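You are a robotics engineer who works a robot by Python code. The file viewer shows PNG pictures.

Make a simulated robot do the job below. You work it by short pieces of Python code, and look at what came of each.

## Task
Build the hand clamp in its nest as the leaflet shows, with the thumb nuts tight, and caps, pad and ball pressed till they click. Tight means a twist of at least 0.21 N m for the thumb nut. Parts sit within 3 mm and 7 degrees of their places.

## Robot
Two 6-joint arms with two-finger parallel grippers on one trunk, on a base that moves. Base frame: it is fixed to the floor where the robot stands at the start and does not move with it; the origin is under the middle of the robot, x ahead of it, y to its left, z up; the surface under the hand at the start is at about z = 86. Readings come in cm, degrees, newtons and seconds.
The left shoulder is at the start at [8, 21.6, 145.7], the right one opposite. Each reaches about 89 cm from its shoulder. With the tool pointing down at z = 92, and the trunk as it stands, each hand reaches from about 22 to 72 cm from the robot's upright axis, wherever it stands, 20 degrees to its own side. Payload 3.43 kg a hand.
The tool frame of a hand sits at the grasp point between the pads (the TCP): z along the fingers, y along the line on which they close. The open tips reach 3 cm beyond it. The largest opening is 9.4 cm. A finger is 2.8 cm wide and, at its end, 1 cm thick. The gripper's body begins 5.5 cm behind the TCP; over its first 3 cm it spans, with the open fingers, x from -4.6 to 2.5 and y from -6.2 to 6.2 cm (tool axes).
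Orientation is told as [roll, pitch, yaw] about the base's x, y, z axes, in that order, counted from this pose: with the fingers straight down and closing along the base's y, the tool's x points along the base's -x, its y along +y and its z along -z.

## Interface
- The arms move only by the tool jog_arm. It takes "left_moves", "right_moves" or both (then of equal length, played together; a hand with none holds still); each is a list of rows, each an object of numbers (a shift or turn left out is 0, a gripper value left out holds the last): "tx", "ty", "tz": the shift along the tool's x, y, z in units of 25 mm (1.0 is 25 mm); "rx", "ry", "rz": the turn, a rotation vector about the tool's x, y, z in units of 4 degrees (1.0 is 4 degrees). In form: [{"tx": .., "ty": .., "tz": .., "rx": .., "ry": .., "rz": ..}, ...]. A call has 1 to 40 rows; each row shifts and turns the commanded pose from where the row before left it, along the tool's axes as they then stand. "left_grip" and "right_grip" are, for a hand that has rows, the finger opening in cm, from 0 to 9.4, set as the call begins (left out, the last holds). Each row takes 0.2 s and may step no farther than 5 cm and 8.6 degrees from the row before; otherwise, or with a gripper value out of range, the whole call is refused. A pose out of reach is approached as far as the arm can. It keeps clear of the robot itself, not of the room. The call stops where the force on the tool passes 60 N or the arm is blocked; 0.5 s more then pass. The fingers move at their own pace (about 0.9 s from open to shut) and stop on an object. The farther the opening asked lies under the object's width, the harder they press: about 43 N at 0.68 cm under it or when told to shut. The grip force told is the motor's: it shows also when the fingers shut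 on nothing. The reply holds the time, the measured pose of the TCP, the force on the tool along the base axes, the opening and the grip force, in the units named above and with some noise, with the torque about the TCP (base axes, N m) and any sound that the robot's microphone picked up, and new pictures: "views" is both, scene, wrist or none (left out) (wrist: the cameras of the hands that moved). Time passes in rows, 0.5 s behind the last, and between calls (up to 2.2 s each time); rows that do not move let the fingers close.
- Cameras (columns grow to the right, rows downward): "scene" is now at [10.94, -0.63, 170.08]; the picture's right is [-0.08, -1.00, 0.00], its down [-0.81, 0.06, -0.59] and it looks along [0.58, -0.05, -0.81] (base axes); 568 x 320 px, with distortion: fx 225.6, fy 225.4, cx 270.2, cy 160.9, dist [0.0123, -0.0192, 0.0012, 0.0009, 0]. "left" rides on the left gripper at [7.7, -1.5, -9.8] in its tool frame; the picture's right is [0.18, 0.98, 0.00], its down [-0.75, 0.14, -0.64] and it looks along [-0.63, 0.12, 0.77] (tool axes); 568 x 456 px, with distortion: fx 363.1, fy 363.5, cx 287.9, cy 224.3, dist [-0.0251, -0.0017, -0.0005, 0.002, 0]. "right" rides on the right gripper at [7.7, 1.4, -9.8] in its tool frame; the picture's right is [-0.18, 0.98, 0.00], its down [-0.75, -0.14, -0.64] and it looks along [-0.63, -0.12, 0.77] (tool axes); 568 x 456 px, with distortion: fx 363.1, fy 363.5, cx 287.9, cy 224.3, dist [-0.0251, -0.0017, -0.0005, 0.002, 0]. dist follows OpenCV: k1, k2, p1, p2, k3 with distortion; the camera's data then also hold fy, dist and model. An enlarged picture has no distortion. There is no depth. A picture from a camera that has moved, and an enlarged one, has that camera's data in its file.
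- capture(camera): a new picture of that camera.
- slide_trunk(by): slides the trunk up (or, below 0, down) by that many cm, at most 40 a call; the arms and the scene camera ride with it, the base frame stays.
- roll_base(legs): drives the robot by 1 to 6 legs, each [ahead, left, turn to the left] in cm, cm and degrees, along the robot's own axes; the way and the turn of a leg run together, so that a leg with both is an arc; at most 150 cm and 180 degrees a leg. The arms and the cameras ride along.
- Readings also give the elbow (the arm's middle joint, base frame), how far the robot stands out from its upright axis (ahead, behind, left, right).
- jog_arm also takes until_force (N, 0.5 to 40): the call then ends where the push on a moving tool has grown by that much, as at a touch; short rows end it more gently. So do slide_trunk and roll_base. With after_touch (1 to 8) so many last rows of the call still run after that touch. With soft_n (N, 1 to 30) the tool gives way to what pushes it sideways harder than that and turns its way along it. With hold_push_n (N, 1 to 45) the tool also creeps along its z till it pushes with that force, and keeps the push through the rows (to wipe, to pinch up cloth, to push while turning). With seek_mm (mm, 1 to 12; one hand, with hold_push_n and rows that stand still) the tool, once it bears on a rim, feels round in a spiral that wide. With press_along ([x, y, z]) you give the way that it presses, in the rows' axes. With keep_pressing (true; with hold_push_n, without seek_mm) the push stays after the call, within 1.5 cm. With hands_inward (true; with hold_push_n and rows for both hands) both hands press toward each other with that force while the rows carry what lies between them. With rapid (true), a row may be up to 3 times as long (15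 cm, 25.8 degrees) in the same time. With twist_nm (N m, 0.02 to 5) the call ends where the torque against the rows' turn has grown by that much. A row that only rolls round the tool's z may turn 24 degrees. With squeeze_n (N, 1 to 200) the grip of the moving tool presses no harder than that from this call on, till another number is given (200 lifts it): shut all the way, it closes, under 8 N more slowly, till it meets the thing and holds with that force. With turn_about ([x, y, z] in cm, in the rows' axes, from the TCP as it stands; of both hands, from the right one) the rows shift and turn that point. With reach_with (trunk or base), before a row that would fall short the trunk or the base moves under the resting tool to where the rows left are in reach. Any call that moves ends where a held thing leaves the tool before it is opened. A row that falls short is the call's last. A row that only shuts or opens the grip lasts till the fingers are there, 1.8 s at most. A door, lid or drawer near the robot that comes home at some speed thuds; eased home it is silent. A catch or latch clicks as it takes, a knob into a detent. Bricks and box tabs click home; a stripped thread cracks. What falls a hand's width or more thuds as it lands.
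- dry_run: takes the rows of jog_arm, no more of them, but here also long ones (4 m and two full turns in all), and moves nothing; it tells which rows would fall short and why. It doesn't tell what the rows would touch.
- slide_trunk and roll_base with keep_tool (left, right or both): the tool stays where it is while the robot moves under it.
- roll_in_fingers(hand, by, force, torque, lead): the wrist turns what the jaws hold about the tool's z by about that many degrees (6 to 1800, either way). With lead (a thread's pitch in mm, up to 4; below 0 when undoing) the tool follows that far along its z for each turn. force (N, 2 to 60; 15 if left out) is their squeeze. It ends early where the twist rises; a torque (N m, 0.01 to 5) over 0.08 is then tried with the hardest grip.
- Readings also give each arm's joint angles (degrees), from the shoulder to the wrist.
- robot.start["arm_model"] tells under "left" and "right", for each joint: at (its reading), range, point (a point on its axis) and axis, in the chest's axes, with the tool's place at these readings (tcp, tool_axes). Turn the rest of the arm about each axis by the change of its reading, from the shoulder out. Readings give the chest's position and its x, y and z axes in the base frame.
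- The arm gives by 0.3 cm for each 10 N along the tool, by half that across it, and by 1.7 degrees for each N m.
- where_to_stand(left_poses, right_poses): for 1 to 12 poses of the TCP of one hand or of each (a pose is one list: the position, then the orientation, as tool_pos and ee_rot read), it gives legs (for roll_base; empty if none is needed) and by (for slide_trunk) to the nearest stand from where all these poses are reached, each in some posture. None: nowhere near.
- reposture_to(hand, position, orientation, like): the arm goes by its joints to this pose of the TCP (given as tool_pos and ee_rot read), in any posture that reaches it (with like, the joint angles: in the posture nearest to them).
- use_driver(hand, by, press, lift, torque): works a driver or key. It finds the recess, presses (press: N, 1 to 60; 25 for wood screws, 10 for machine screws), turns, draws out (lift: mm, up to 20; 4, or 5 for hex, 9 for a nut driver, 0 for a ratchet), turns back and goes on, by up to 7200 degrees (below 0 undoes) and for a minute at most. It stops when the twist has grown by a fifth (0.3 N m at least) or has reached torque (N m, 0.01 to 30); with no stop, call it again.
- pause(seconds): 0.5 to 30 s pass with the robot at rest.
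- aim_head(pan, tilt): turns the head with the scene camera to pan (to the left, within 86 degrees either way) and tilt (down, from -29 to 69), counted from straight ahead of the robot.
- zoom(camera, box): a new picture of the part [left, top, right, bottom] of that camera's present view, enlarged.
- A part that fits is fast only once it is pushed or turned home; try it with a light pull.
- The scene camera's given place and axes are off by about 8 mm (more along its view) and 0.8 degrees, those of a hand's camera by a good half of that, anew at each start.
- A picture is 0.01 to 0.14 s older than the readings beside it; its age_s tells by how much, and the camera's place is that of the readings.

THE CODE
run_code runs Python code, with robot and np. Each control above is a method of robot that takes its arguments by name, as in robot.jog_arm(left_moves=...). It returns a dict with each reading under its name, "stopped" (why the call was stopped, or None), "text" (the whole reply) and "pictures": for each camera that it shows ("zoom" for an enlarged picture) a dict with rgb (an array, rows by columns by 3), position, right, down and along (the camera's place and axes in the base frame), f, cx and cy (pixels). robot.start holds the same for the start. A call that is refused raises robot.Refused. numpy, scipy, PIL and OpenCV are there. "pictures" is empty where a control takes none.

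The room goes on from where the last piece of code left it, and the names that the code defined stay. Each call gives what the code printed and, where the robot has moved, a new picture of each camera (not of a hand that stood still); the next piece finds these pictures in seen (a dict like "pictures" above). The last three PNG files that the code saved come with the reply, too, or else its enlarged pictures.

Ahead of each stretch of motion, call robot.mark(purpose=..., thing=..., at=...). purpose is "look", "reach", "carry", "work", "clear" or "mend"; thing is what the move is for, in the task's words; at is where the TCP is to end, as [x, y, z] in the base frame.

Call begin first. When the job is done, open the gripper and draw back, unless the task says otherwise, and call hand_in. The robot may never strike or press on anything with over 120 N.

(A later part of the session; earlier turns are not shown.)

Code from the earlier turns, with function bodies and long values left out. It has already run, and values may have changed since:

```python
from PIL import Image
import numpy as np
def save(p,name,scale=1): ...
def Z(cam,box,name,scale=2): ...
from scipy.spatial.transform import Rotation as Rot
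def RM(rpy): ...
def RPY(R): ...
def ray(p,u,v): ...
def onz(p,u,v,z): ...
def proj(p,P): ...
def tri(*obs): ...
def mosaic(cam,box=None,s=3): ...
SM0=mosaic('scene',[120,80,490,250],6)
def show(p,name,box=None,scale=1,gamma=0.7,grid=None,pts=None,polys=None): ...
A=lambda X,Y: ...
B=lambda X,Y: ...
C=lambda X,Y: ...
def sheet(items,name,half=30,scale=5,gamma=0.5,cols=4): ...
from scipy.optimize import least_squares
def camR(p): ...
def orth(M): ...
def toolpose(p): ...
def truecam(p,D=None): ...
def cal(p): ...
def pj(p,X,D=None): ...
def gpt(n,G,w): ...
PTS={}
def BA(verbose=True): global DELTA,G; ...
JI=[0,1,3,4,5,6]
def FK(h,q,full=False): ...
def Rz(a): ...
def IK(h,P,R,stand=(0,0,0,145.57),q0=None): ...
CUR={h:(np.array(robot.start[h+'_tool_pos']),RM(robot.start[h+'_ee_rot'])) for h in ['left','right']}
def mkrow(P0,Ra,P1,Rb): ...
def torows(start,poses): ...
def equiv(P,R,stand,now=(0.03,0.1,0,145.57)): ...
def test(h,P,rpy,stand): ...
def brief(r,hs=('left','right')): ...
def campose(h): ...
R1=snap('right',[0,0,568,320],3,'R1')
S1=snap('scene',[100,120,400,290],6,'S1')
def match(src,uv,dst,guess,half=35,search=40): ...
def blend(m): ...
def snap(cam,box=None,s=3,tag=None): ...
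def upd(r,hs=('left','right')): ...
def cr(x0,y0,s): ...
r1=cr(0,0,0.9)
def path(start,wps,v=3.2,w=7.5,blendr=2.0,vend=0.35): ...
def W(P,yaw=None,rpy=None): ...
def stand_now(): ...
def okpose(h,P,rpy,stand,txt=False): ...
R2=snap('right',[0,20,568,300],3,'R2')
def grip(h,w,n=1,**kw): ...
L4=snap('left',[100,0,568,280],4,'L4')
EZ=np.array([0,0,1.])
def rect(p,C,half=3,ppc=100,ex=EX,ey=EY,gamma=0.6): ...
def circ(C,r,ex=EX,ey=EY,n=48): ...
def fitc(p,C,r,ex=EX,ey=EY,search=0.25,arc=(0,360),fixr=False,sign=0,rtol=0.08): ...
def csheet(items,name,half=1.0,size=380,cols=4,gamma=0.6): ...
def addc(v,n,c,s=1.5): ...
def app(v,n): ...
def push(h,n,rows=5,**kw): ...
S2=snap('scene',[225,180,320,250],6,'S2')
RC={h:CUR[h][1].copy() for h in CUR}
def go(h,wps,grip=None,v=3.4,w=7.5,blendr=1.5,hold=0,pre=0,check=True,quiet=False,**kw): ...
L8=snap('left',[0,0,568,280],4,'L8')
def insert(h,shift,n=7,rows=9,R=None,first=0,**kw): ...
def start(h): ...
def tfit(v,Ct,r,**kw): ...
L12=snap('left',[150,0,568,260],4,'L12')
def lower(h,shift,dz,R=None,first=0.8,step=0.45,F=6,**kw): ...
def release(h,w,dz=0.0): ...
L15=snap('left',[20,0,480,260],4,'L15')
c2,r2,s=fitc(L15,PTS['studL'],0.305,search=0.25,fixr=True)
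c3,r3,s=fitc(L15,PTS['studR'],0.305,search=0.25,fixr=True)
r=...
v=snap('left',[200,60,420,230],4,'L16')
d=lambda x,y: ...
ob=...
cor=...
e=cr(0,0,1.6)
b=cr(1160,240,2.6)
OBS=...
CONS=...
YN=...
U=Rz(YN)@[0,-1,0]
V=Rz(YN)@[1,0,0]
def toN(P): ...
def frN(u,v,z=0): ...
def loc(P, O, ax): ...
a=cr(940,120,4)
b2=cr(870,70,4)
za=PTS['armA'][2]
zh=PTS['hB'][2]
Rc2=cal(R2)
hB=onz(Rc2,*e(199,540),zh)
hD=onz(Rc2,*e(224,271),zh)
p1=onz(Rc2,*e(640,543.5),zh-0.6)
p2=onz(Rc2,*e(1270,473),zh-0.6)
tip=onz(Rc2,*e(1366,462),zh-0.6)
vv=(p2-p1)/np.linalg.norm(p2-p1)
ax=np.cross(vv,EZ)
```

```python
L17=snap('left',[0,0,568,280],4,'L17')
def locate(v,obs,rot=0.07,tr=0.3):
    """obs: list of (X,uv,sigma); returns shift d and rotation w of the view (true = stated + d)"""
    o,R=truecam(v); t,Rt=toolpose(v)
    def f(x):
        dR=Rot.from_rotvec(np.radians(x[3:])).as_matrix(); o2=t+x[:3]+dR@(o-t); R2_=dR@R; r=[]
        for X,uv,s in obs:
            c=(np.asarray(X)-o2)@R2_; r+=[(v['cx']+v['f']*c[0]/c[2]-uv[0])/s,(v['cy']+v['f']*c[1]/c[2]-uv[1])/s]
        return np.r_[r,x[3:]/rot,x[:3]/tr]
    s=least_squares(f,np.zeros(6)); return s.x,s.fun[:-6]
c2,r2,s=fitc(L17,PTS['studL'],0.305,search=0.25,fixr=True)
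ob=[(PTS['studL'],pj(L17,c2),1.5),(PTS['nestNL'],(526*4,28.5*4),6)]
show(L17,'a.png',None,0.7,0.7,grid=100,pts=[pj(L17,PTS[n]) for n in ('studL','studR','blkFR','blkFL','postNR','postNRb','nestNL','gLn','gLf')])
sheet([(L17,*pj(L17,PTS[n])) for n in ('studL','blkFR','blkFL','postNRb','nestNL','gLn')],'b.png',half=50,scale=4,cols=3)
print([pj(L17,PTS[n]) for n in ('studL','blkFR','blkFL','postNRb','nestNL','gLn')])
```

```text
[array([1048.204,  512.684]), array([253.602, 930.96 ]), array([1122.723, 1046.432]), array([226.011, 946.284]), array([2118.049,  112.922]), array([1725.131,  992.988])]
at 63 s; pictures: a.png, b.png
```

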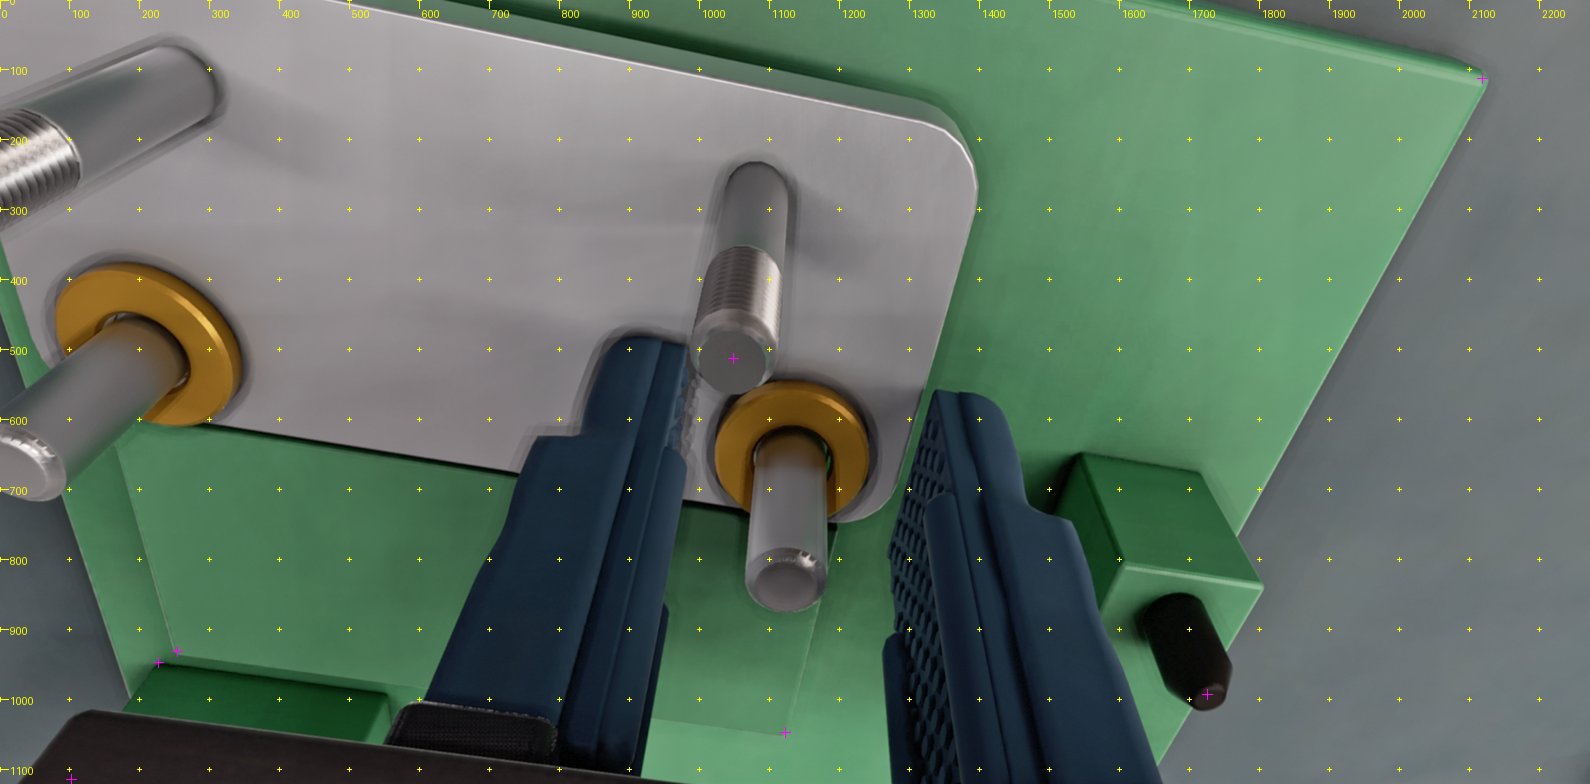

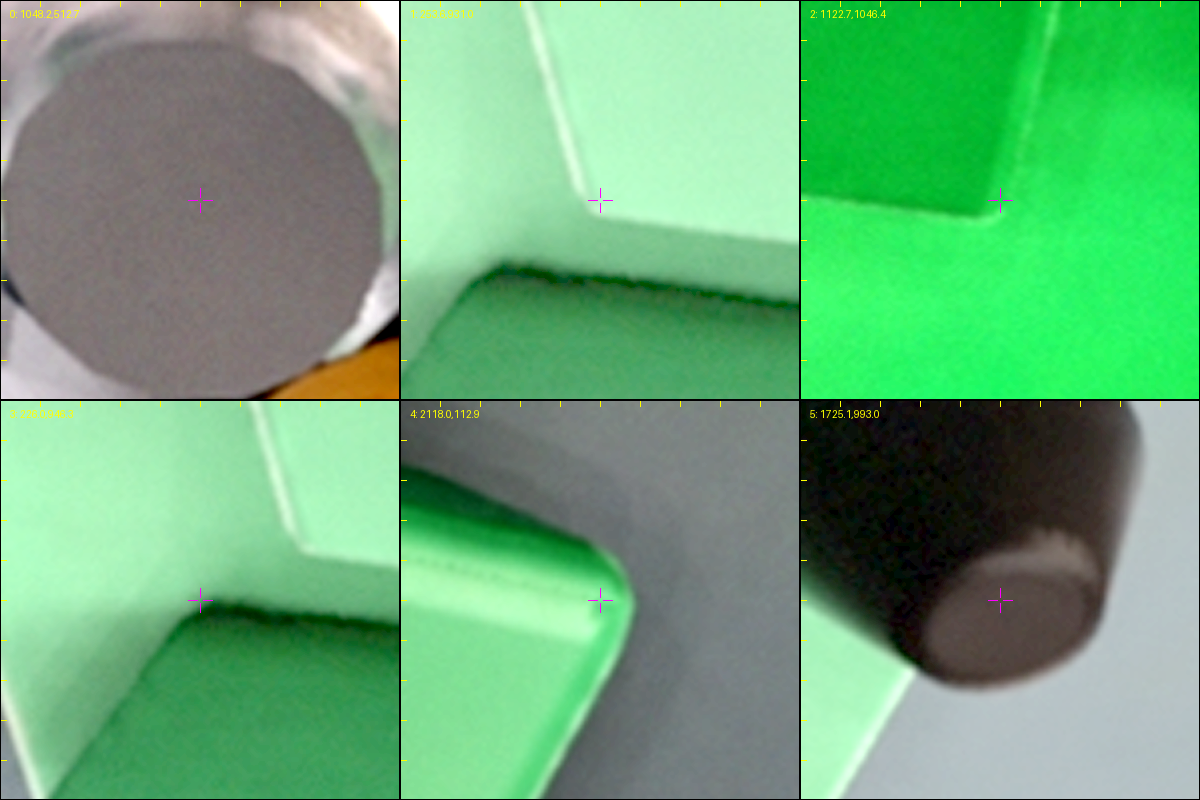

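```python
TIP=3.17
P0=CUR['left'][0].copy(); P=(PTS['lp']+PTS['lp2'])/2
robot.mark(purpose='reach',thing='lower link',at=[float(P[0]),float(P[1]),90.1])
r=go('left',[W([P0[0],P0[1],98.8],YN),W([P0[0]+0.8,-12,99],YN+12),W([P[0],P[1]-3,96],YN+88),W([P[0],P[1],93.8],YN+90)],v=3.6)
L18=snap('left',[160,0,420,260],4,'L18')
ca,ra,s=fitc(L18,PTS['lp'],0.27,search=0.3); cb,rb,s=fitc(L18,PTS['lp2'],0.27,search=0.3); print(ca,ra,cb,rb)
csheet([(L18,ca,ra),(L18,cb,rb)],'b.png'); I,T=rect(L18,[P[0],P[1],87.33],(2.5,5),140); I.save('a.png')
```

```text
t=67.0 stopped=None
 left: pos [59.55, 19.64, 93.71] rot [-0.1, 0.1, 92.2] F [0.1, -0.1, 0.2] T [-0.02, 0.0, -0.01] w 3.29 gf 0.0 q [22.4, 8.5, 0.0, 87.4, 0.3, -95.7, 69.9]
 base [13.49, -17.44, 0.0] chest [13.44, -17.45, 149.84]
 left joints allow a turn about the tool's z of: [240.0, -100.0]
 off [ 0.182 -0.154 -0.087] [-0.146 -0.19  -0.313] 17 rows
[59.398 17.694 89.924] 0.20390880660796054 [59.165 22.147 89.926] 0.23741737244304803
at 67 s; pictures: scene, left, b.png, a.png
```

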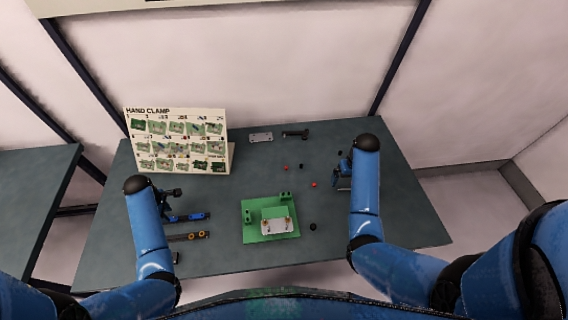

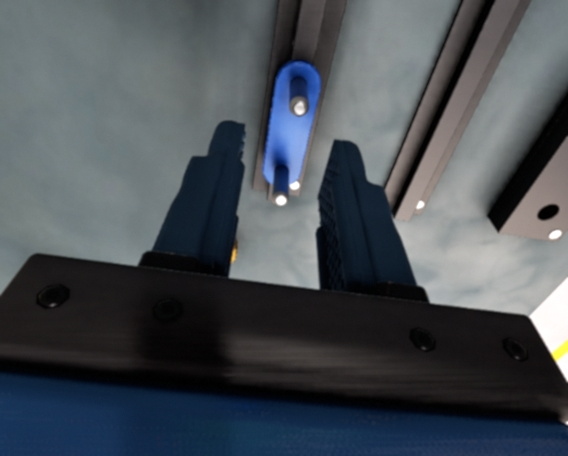

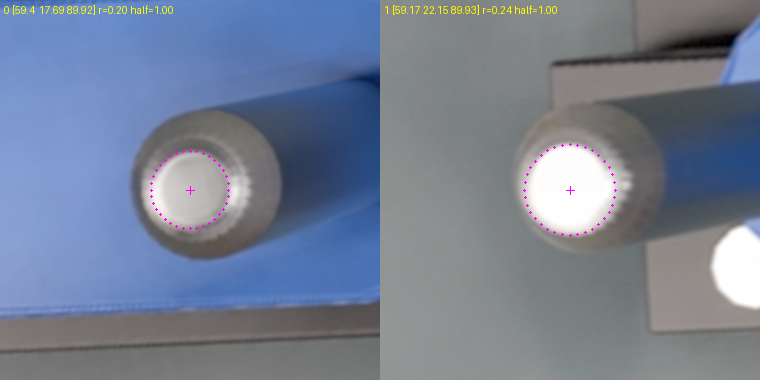

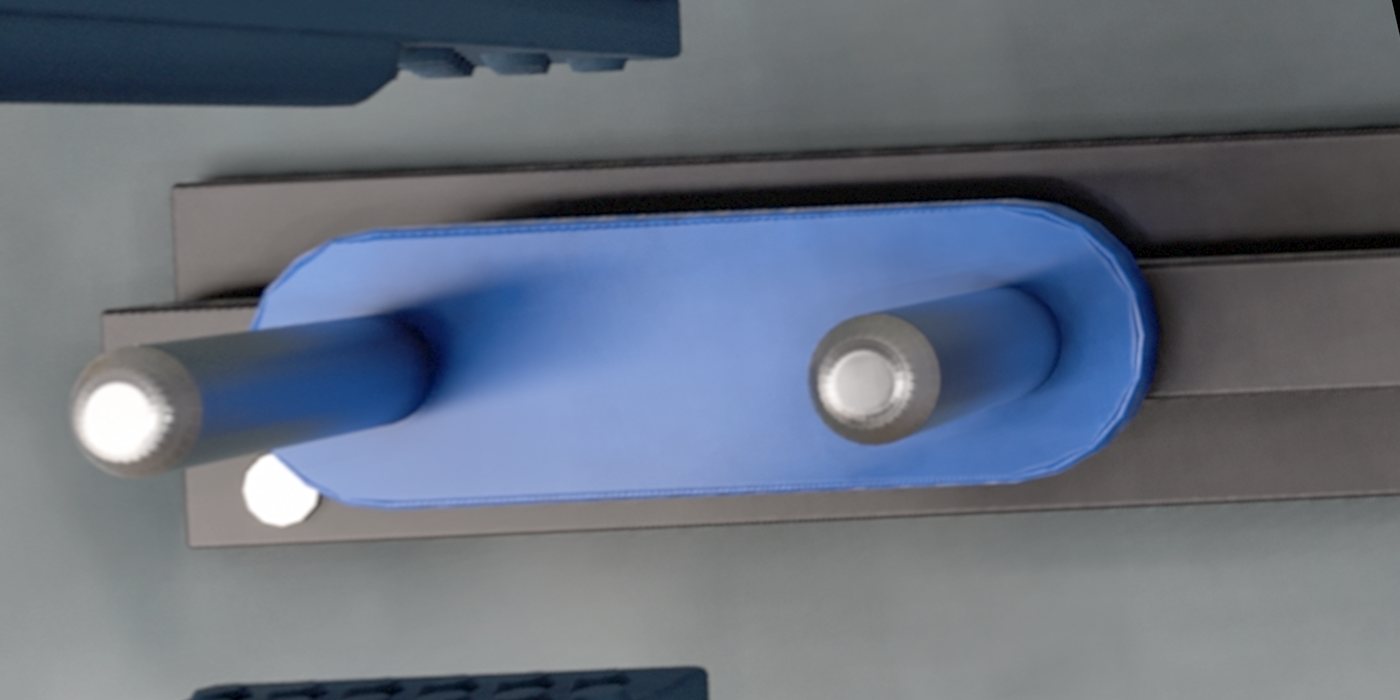

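```python
c=(ca+cb)/2; P=CUR['left'][0]; tg=P+0.8*(c-P)
r=go('left',[W([tg[0],tg[1],90.02],92.8)],v=2.0)
r=grip('left',0)
v=snap('left',[200,60,390,260],4,'L19'); zt=CUR['left'][0][2]-89.925
a1,r1_,i1=tfit(v,[2.23,0,zt],0.21,search=0.3); a2,r2_,i2=tfit(v,[-2.23,0,zt],0.21,search=0.3); print(a1,r1_,a2,r2_,np.linalg.norm(a1-a2))
csheet([i1,i2],'b.png'); show(v,'a.png',None,1.2,0.6)
```

```text
t=68.3 stopped=None
 left: pos [59.31, 19.96, 90.04] rot [-0.3, 0.1, 92.8] F [-0.1, 0.0, 0.4] T [0.01, 0.01, 0.02] w 3.29 gf 0.0 q [22.7, 8.6, 0.0, 80.7, 0.2, -89.2, 70.1]
 base [13.49, -17.44, 0.0] chest [13.44, -17.45, 149.84]
 left joints allow a turn about the tool's z of: [240.0, -100.0]
 off [-0.027  0.04   0.094] [-0.06  -0.293 -0.021] 4 rows
t=69.6 stopped=None
 left: pos [59.34, 19.96, 90.03] rot [-0.2, 0.1, 92.8] F [0.1, 0.1, 1.3] T [-0.01, 0.0, -0.03] w 1.96 gf 16.6 q [22.6, 8.8, 0.0, 80.5, 0.1, -89.2, 70.1]
 base [13.49, -17.44, 0.0] chest [13.42, -17.46, 149.84]
 left joints allow a turn about the tool's z of: [240.0, -100.0]
[2.174 0.068 0.168] 0.18268153890674033 [-2.29   0.09   0.168] 0.2341779901530498 4.464412641445652
at 70 s; pictures: scene, left, b.png, a.png
```

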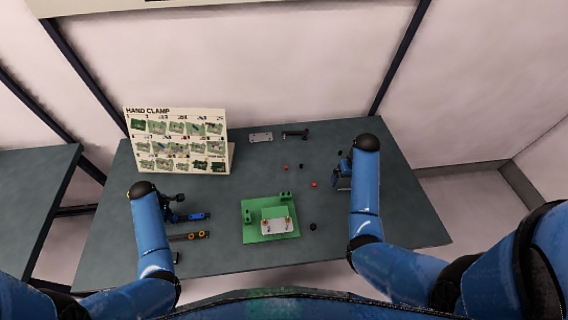

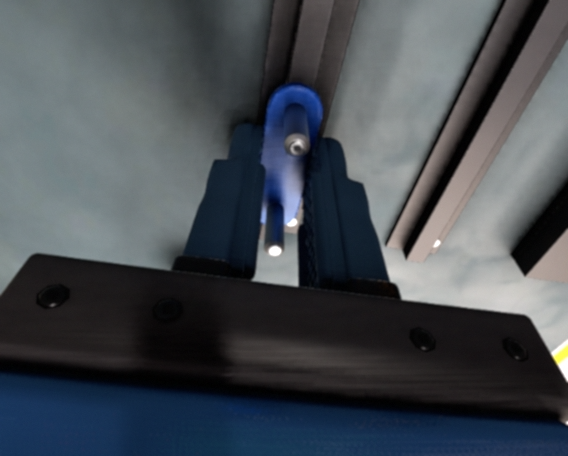

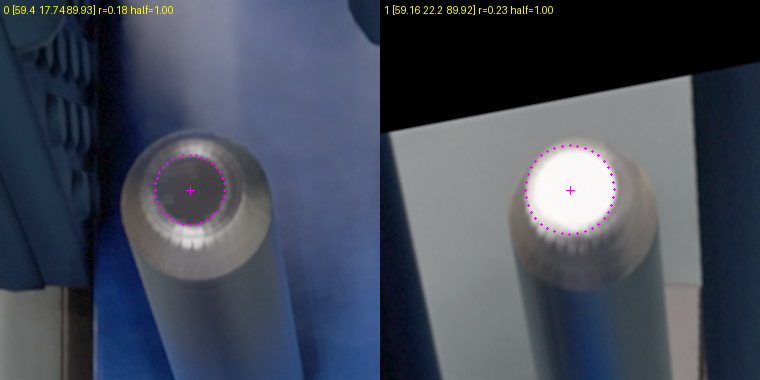

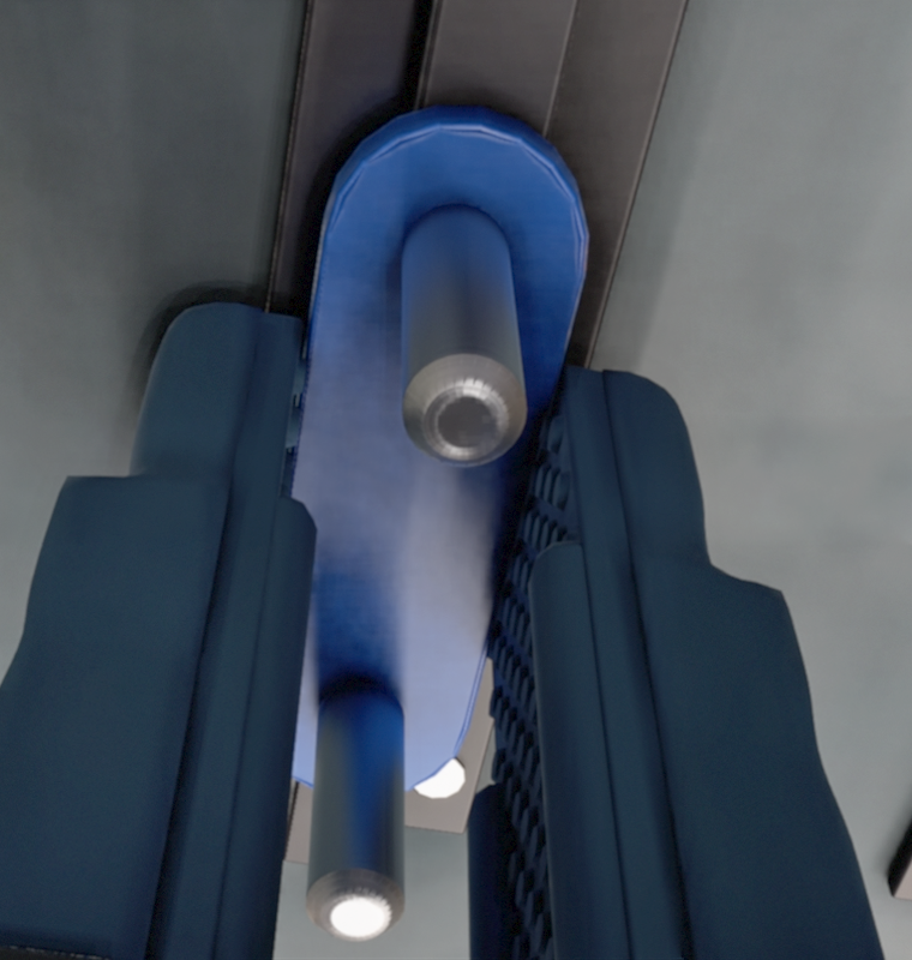

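```python
Cn=np.array([1.49,4.61]); Dn=np.array([5.30,2.30]); M=frN(*(Cn+Dn)/2); dCD=frN(*Cn)-frN(*Dn); YL=np.degrees(np.arctan2(dCD[1],dCD[0])); print(M,YL)
P0=CUR['left'][0].copy()
robot.mark(purpose='carry',thing='lower link',at=[float(M[0]),float(M[1]),93.3])
r=go('left',[W(P0+[0,0,2.5],92.8),W([59.3,4,97.5],82),W([M[0]+1,-11,98.5],YL+3),W([M[0],M[1]+0.5,98],YL),W([M[0],M[1],94.4],YL)],v=3.6)
L20=snap('left',[0,0,568,300],4,'L20'); show(L20,'a.png',None,0.7,0.7,grid=100,pts=[pj(L20,PTS[n]) for n in ('studL','studR','blkFR','blkFL','postNR','postNRb','nestNL','gLn','gLf','gRi','gRo')])
b1,r1_,i1=tfit(L20,a1,0.19,search=0.3); b2,r2_,i2=tfit(L20,a2,0.21,search=0.3); print(b1,r1_,b2,r2_,np.linalg.norm(b1-b2))
csheet([i1,i2],'b.png')
```

```text
[ 57.521 -21.225  90.082] 61.414516218506925
t=73.2 stopped=None
 left: pos [57.49, -21.04, 94.32] rot [0.3, -0.2, 61.5] F [0.3, 0.3, -0.2] T [-0.03, -0.04, 0.03] w 1.96 gf 17.2 q [-35.2, 13.4, 0.0, 82.2, -0.2, -95.8, 96.6]
 base [13.49, -17.44, 0.0] chest [13.52, -17.42, 149.86]
 left joints allow a turn about the tool's z of: [260.0, -70.0]
 off [-0.009  0.175 -0.026] [0.324 0.038 0.093] 16 rows
[2.101 0.04  0.168] 0.2637984425348422 [-2.301  0.052  0.168] 0.267532241629055 4.401733642253849
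at 73 s; pictures: scene, left, a.png, b.png
```

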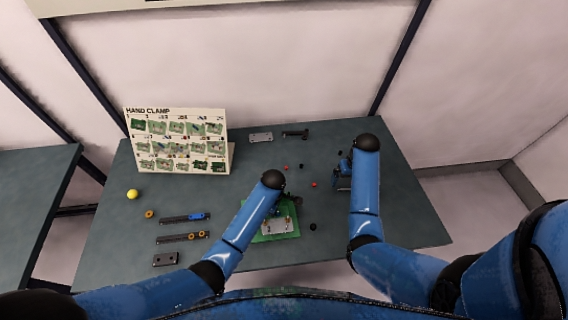

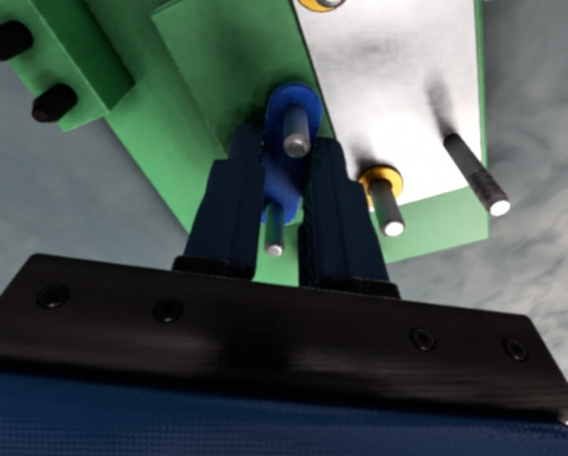

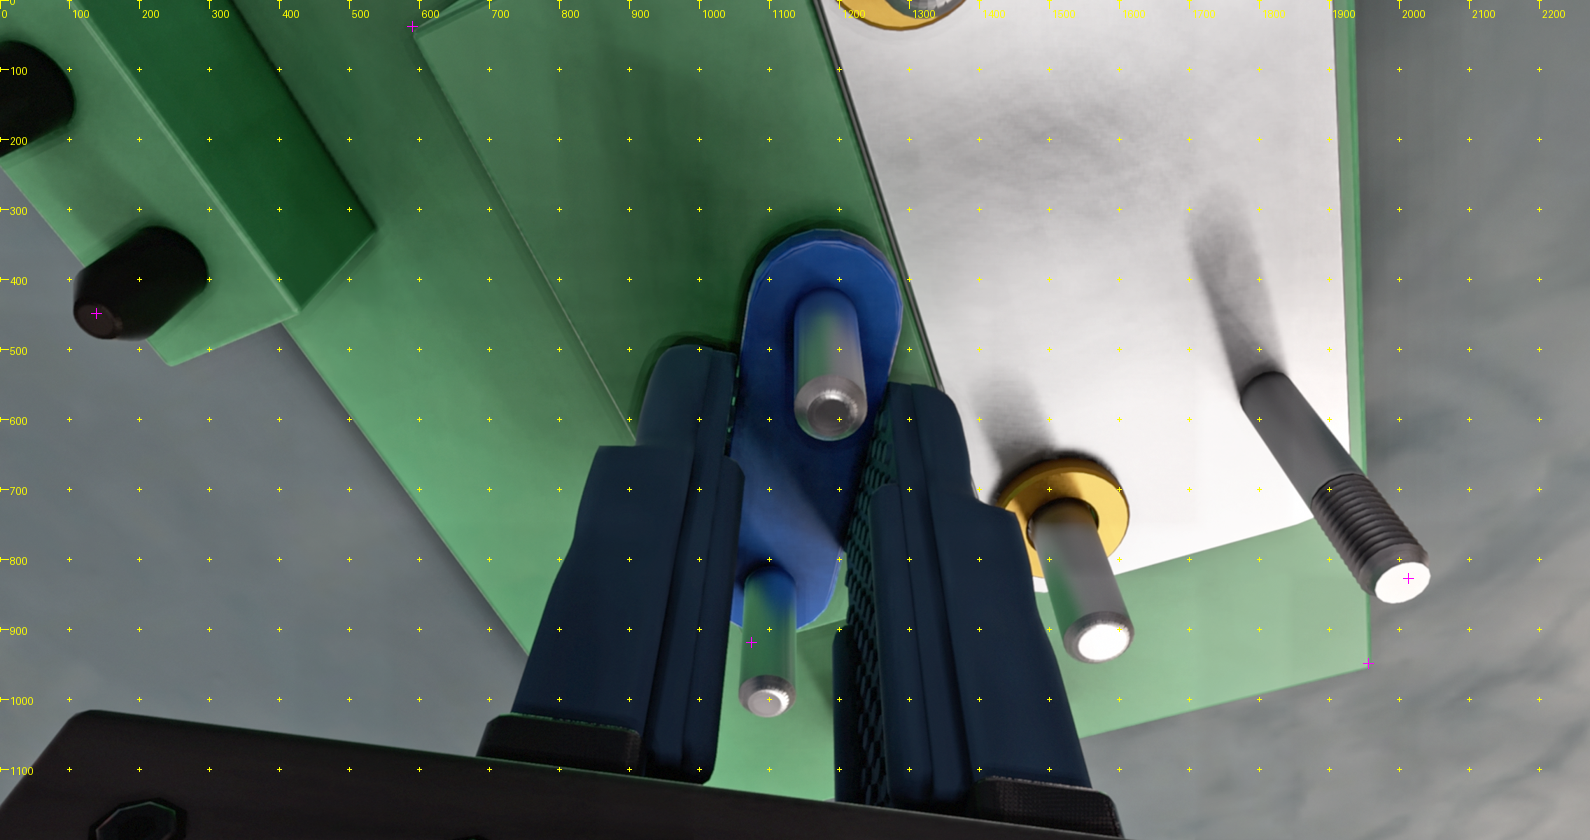

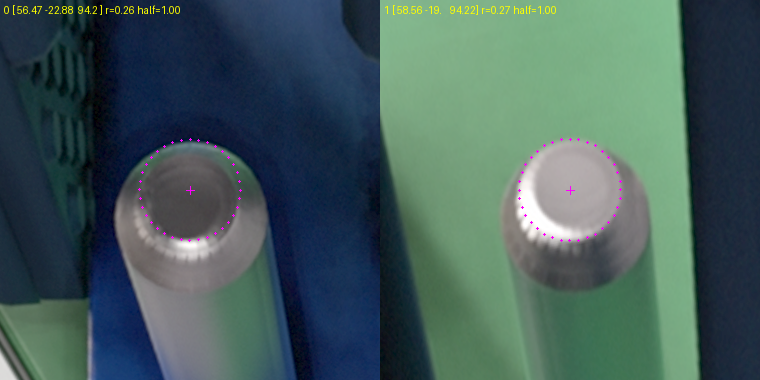

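```python
c2,r2,s=fitc(L20,PTS['studL'],0.305,search=0.25,fixr=True); c3,r3,s=fitc(L20,PTS['gRi'],0.17,search=0.2)
csheet([(L20,c2,r2),(L20,c3,r3)],'b.png')
ob=[(PTS['studL'],pj(L20,c2),1.5),(PTS['gRi'],(96/.7,321/.7),3),(PTS['blkFR'],(413/.7,35/.7),3),(PTS['nestNL'],(1369/.7,667/.7),3)]
x,res=locate(L20,ob); print(x,res)
t,R=toolpose(L20); t=t+x[:3]; R=Rot.from_rotvec(np.radians(x[3:])).as_matrix()@R
lc=t+R@[-0.08,0.01,3.0]; print(toN(lc),(Cn+Dn)/2,M-lc,RPY(R))
```

```text
[-0.059 -0.064  0.01  -0.018  0.001 -0.041] [ 0.237  0.466  0.666 -0.312 -0.543 -0.476 -1.151 -0.383]
[3.191 3.423 1.303] [3.395 3.455] [ 0.041 -0.202 -1.303] [ 0.181 -0.25  61.466]
at 73 s; pictures: b.png
```

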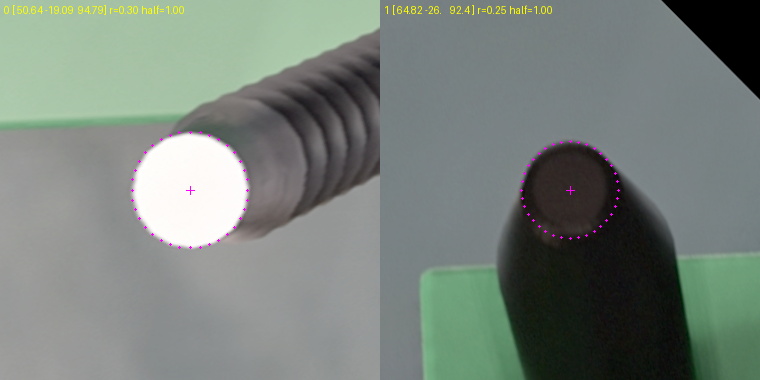

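```python
r=lower('left',[0.03,-0.15],1.3,first=0.5,step=0.2,F=3)
L21=snap('left',[0,0,568,300],4,'L21')
def relocate(v,src,srcobs):
    """match features of an earlier, similar view"""
    ob=[]
    for X,uv,s in srcobs:
        g=pj(v,X)-pj(src,X)+np.array(uv)
        if not(10<g[0]<v['rgb'].shape[1]-10 and 10<g[1]<v['rgb'].shape[0]-10): continue
        m,c=match(src,uv,v,g,35,30)
        if c>0.8: ob.append((X,m,s))
    return ob
ob2=relocate(L21,L20,ob); x,res=locate(L21,ob2); print(x,res)
def truetool(v,x):
    t,R=toolpose(v); return t+x[:3],Rot.from_rotvec(np.radians(x[3:])).as_matrix()@R
t,R=truetool(L21,x); lc=t+R@[-0.08,0.01,3.0]; print(toN(lc),(Cn+Dn)/2,M-lc,RPY(R))
show(L21,'a.png',None,0.7,0.7,pts=[o[1] for o in ob2])
```

```text
t=75.1 stopped=stopped in row 6 (left hand): the force on the tool changed by as much as was asked; the commanded pose now lies on the row's line, as far along as the tool got
 left: pos [57.46, -21.34, 93.2] rot [0.3, -0.2, 61.5] F [0.6, 0.1, 1.8] T [-0.02, 0.02, -0.02] w 1.96 gf 16.7 q [-35.5, 13.7, 0.0, 79.5, -0.2, -93.5, 97.0]
 base [13.49, -17.44, 0.0] chest [13.5, -17.45, 149.86]
 left joints allow a turn about the tool's z of: [260.0, -70.0] | stopped in row 6 (left hand): the force on the tool changed by as much as was asked; the commanded pose now lies on the row's line, as far along as the tool got
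 now [ 57.475 -21.418  93.214] moved [-0.037 -0.367 -1.16 ]
[-0.053 -0.022 -0.032 -0.024 -0.006 -0.04 ] [ 0.342  0.446  0.819 -0.219 -0.719 -0.479 -1.572 -0.488]
[3.517 3.376 0.101] [3.395 3.455] [ 0.073  0.125 -0.101] [ 0.194 -0.198 61.491]
at 75 s; pictures: scene, left, a.png
```

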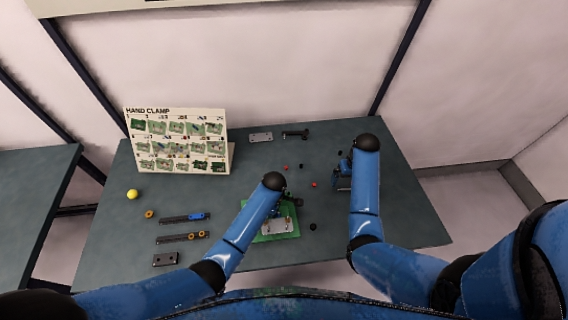

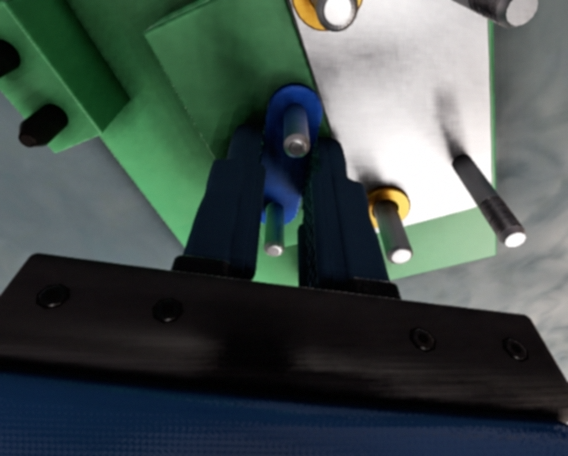

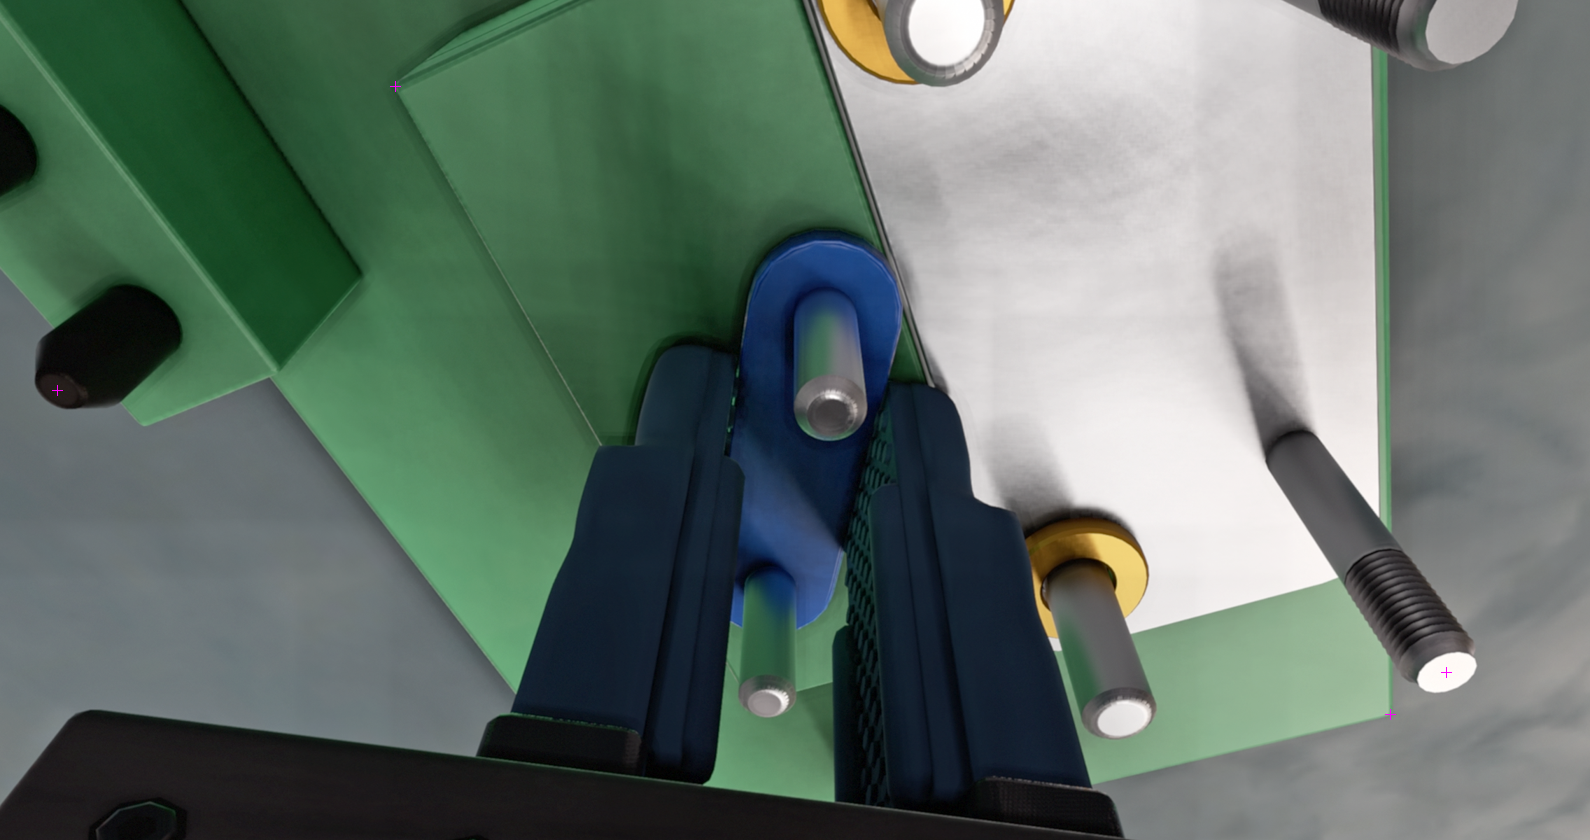

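```python
def nudge(h,d,R=None,hold=2,**kw):
    P,Rs=start(h); R=Rs if R is None else R
    r=robot.jog_arm(**{h+'_moves':torows((P,Rs),[(P+np.array(d,float),R)])+[{'tx':0}]*hold},**kw); upd(r,(h,)); RC[h]=R; brief(r,(h,)); print(' moved',CUR[h][0]-P); return r
r=nudge('left',[0.07,0.11,0.04])
L22=snap('left',[0,0,568,300],4,'L22')
ob3=relocate(L22,L21,ob2); x,res=locate(L22,ob3); print(x,res)
t,R=truetool(L22,x); lc=t+R@[-0.08,0.01,3.0]; print(toN(lc),(Cn+Dn)/2,M-lc,RPY(R))
print(match(L21,(830/.7,410/.7),L22,(830/.7,410/.7),30,15)[0]-np.array([830,410])/.7)
```

```text
t=75.7 stopped=None
 left: pos [57.57, -21.22, 93.3] rot [0.3, -0.2, 61.5] F [-0.1, 0.3, 0.2] T [-0.05, 0.0, 0.0] w 1.96 gf 16.4 q [-35.3, 13.9, 0.0, 79.4, -0.2, -93.4, 96.7]
 base [13.49, -17.44, 0.0] chest [13.49, -17.45, 149.86]
 left joints allow a turn about the tool's z of: [260.0, -70.0]
 moved [0.093 0.161 0.058]
[ 0.005 -0.099 -0.09  -0.019  0.004 -0.051] [ 0.27   0.529  0.866 -0.407 -0.704 -0.543 -1.444 -0.382]
[3.441 3.53  0.101] [3.395 3.455] [-0.077  0.042 -0.101] [ 0.186 -0.183 61.456]
[-0.009 -0.007]
at 76 s; pictures: scene, 724_zoom.png, 725_zoom.png, 726_zoom.png
```

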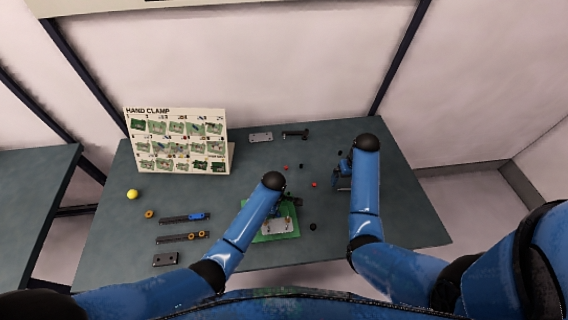

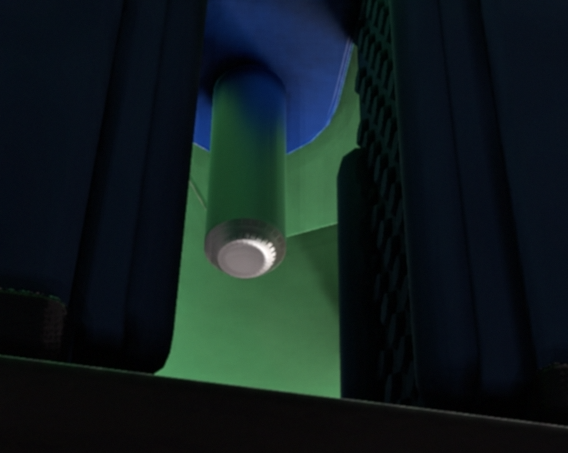

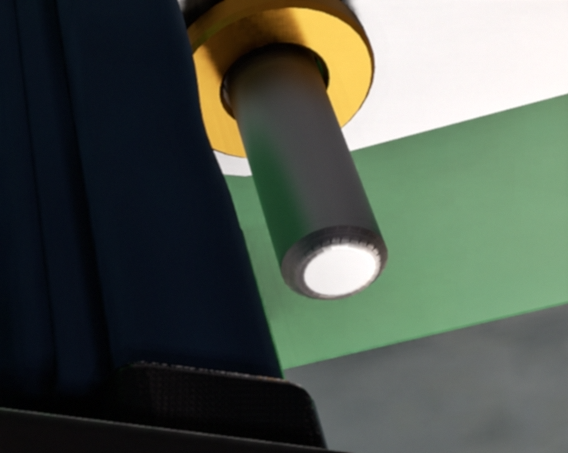

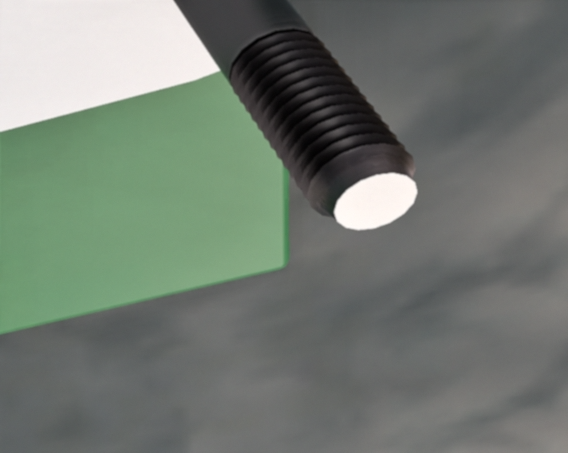

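```python
Ry=lambda a:Rot.from_euler('y',a,degrees=True).as_matrix(); Rx=lambda a:Rot.from_euler('x',a,degrees=True).as_matrix()
ua=Rz(-3.8)@[0,-1,0]; va=Rz(-3.8)@[1,0,0]; GA=PTS['armA']-3.3*ua+3.11*va; print(GA)
for th in (35,40,45):
  for cz in (142,140,138):
    st=(22,-22,th,cz)
    print(th,cz,[(np.round(q[JI]).tolist(),round(e,2)) for q,e,m in [IK('right',[GA[0],GA[1],z],RM([0,0,86.2]),st) for z in (89.3,93.5)]])
now=stand_now(); print(now)
for lean,z in ((20,106),(25,108),(20,108)):
    q,e,m=IK('left',[59.8,9.3,z],Ry(-lean)@RM([0,0,92.6]),now); print(lean,z,np.round(q[JI]),e,m)
print(robot.where_to_stand(right_poses=[[float(GA[0]),float(GA[1]),89.3,0,0,86.2]])['text'])
Image.new('RGB',(8,8)).save('z.png')
```

```text
[101.682 -37.961  87.021]
35 142 [([38.0, 56.0, 12.0, -0.0, -68.0, -89.0], np.float64(0.34)), ([38.0, 49.0, 36.0, -0.0, -84.0, -89.0], np.float64(0.0))]
35 140 [([38.0, 52.0, 26.0, -0.0, -77.0, -89.0], np.float64(0.0)), ([38.0, 47.0, 42.0, -0.0, -89.0, -89.0], np.float64(0.0))]
35 138 [([38.0, 49.0, 35.0, -0.0, -84.0, -89.0], np.float64(0.0)), ([38.0, 47.0, 46.0, -0.0, -93.0, -89.0], np.float64(0.0))]
40 142 [([44.0, 50.0, 25.0, -0.0, -75.0, -91.0], np.float64(0.0)), ([44.0, 45.0, 42.0, -0.0, -87.0, -91.0], np.float64(0.0))]
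40 140 [([44.0, 47.0, 35.0, -0.0, -82.0, -91.0], np.float64(0.0)), ([44.0, 44.0, 47.0, -0.0, -92.0, -91.0], np.float64(0.0))]
40 138 [([44.0, 45.0, 42.0, -0.0, -87.0, -91.0], np.float64(0.0)), ([44.0, 44.0, 51.0, -0.0, -96.0, -91.0], np.float64(0.0))]
45 142 [([51.0, 46.0, 33.0, -0.0, -79.0, -92.0], np.float64(0.0)), ([51.0, 43.0, 46.0, -0.0, -89.0, -92.0], np.float64(0.0))]
45 140 [([51.0, 44.0, 40.0, -0.0, -84.0, -92.0], np.float64(0.0)), ([51.0, 43.0, 51.0, -0.0, -93.0, -92.0], np.float64(0.0))]
45 138 [([51.0, 43.0, 46.0, -0.0, -89.0, -92.0], np.float64(0.0)), ([51.0, 42.0, 55.0, -0.0, -97.0, -92.0], np.float64(0.0))]
(13.49, -17.45, np.float64(0.051566187638906434), 149.86)
20 106 [  9.  -3. 121.   3. -98.  84.] 4.0942874358702706e-11 16.557808715661125
25 108 [ 10.  -4. 125.   4. -96.  84.] 1.120416437232418e-09 18.83733024291365
20 108 [   9.   -1.  123.    3. -102.   84.] 2.224592852281712e-11 12.767060379416392
legs: [[7.5, 0.0, 0.0], [0.0, 0.0, 30.0]]
by: -30.0
at 76 s; pictures: scene, z.png
```

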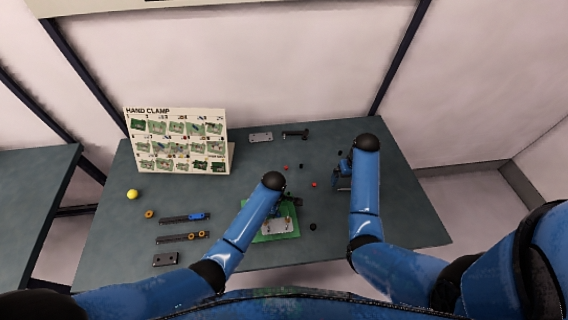

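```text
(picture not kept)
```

```python
def go2(wl,wr,gl=None,gr=None,v=3.4,w=7.5,blendr=1.5,hold=0,delay=(0,0),**kw):
    rows={}
    for h,wps,dl in (('left',wl,delay[0]),('right',wr,delay[1])):
        st=start(h); rows[h]=[{'tx':0}]*dl+torows(st,path(st,wps,v,w,blendr))
    n=max(map(len,rows.values()))+hold; assert n<=40,n
    for h in rows: rows[h]+=[{'tx':0}]*(n-len(rows[h]))
    d=robot.dry_run(left_moves=rows['left'],right_moves=rows['right'])['text']
    if 'every row is in reach' not in d or 'short' in d: raise Exception(d)
    a=dict(left_moves=rows['left'],right_moves=rows['right'])
    if gl is not None: a['left_grip']=gl
    if gr is not None: a['right_grip']=gr
    r=robot.jog_arm(**a,**kw); upd(r); RC['left']=wl[-1][1]; RC['right']=wr[-1][1]; brief(r)
    print(' off',CUR['left'][0]-wl[-1][0],CUR['right'][0]-wr[-1][0],n,'rows'); return r
def leg(target):
    s=stand_now(); th=np.radians(target[2]-s[2]); D=Rz(-s[2])[:2,:2]@(np.array(target[:2])-s[:2])
    Vm=np.eye(2) if abs(th)<1e-3 else np.array([[np.sin(th),-(1-np.cos(th))],[1-np.cos(th),np.sin(th)]])/th
    a=np.linalg.solve(Vm,D); return [float(a[0]),float(a[1]),float(np.degrees(th))]
P0=CUR['left'][0].copy()
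robot.mark(purpose='clear',thing='lower link',at=[59.8,9.3,108])
r=release('left',3.1)
upd(r,('right',)); RC['right']=RM([0,0,0])
FS=(21.5,-21,35,149.86)
Pe,Re=equiv([GA[0],GA[1],93.6+13],RM([0,0,86.2]),FS,stand_now()); print(Pe,RPY(Re))
LP=([59.8,9.3,108],Ry(-20)@RM([0,0,92.6]))
r=go2([W([P0[0],P0[1],98.8],YL),W([58,-12,101],YL+10),LP],[(Pe,Re)],gr=3.6)
S4=snap('scene',[225,180,320,250],6,'S4')
show(S4,'a.png',[170,120,460,360],4,0.7,pts=[pj(S4,frN(*Cn,2.9)),pj(S4,frN(*Dn,2.9)),pj(S4,PTS['studL']),pj(S4,PTS['studR'])])
```

```text
t=76.5 stopped=None
 left: pos [57.57, -21.21, 93.3] rot [0.3, -0.2, 61.5] F [-0.3, 0.1, 1.0] T [-0.02, -0.01, -0.02] w 3.11 gf 0.0 q [-35.3, 13.8, 0.0, 79.4, -0.2, -93.4, 96.7]
 base [13.49, -17.44, 0.0] chest [13.49, -17.45, 149.86]
 left joints allow a turn about the tool's z of: [260.0, -70.0]
[ 69.497 -77.284 106.6  ] [ 0.     0.    51.252]
t=79.8 stopped=None
 left: pos [59.99, 9.45, 107.8] rot [-19.8, 1.0, 92.4] F [-0.7, 0.4, 0.5] T [-0.02, 0.0, 0.0] w 3.11 gf 0.1 q [9.6, -1.2, 0.0, 122.8, 3.5, -102.0, 84.2]
 right: pos [69.63, -77.07, 106.7] rot [0.0, 0.2, 51.2] F [-0.1, -0.2, -0.3] T [0.02, -0.01, -0.01] w 3.62 gf 0.1 q [38.4, 47.8, 0.0, 46.9, -0.2, -94.6, -89.6]
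 base [13.49, -17.44, 0.0] chest [13.53, -17.45, 149.86]
 left joints allow a turn about the tool's z of: [250.0, -80.0] | right joints allow a turn about the tool's z of: [260.0, -80.0]
 off [ 0.188  0.143 -0.185] [0.062 0.163 0.075] 14 rows
at 80 s; pictures: scene, right, left, a.png
```

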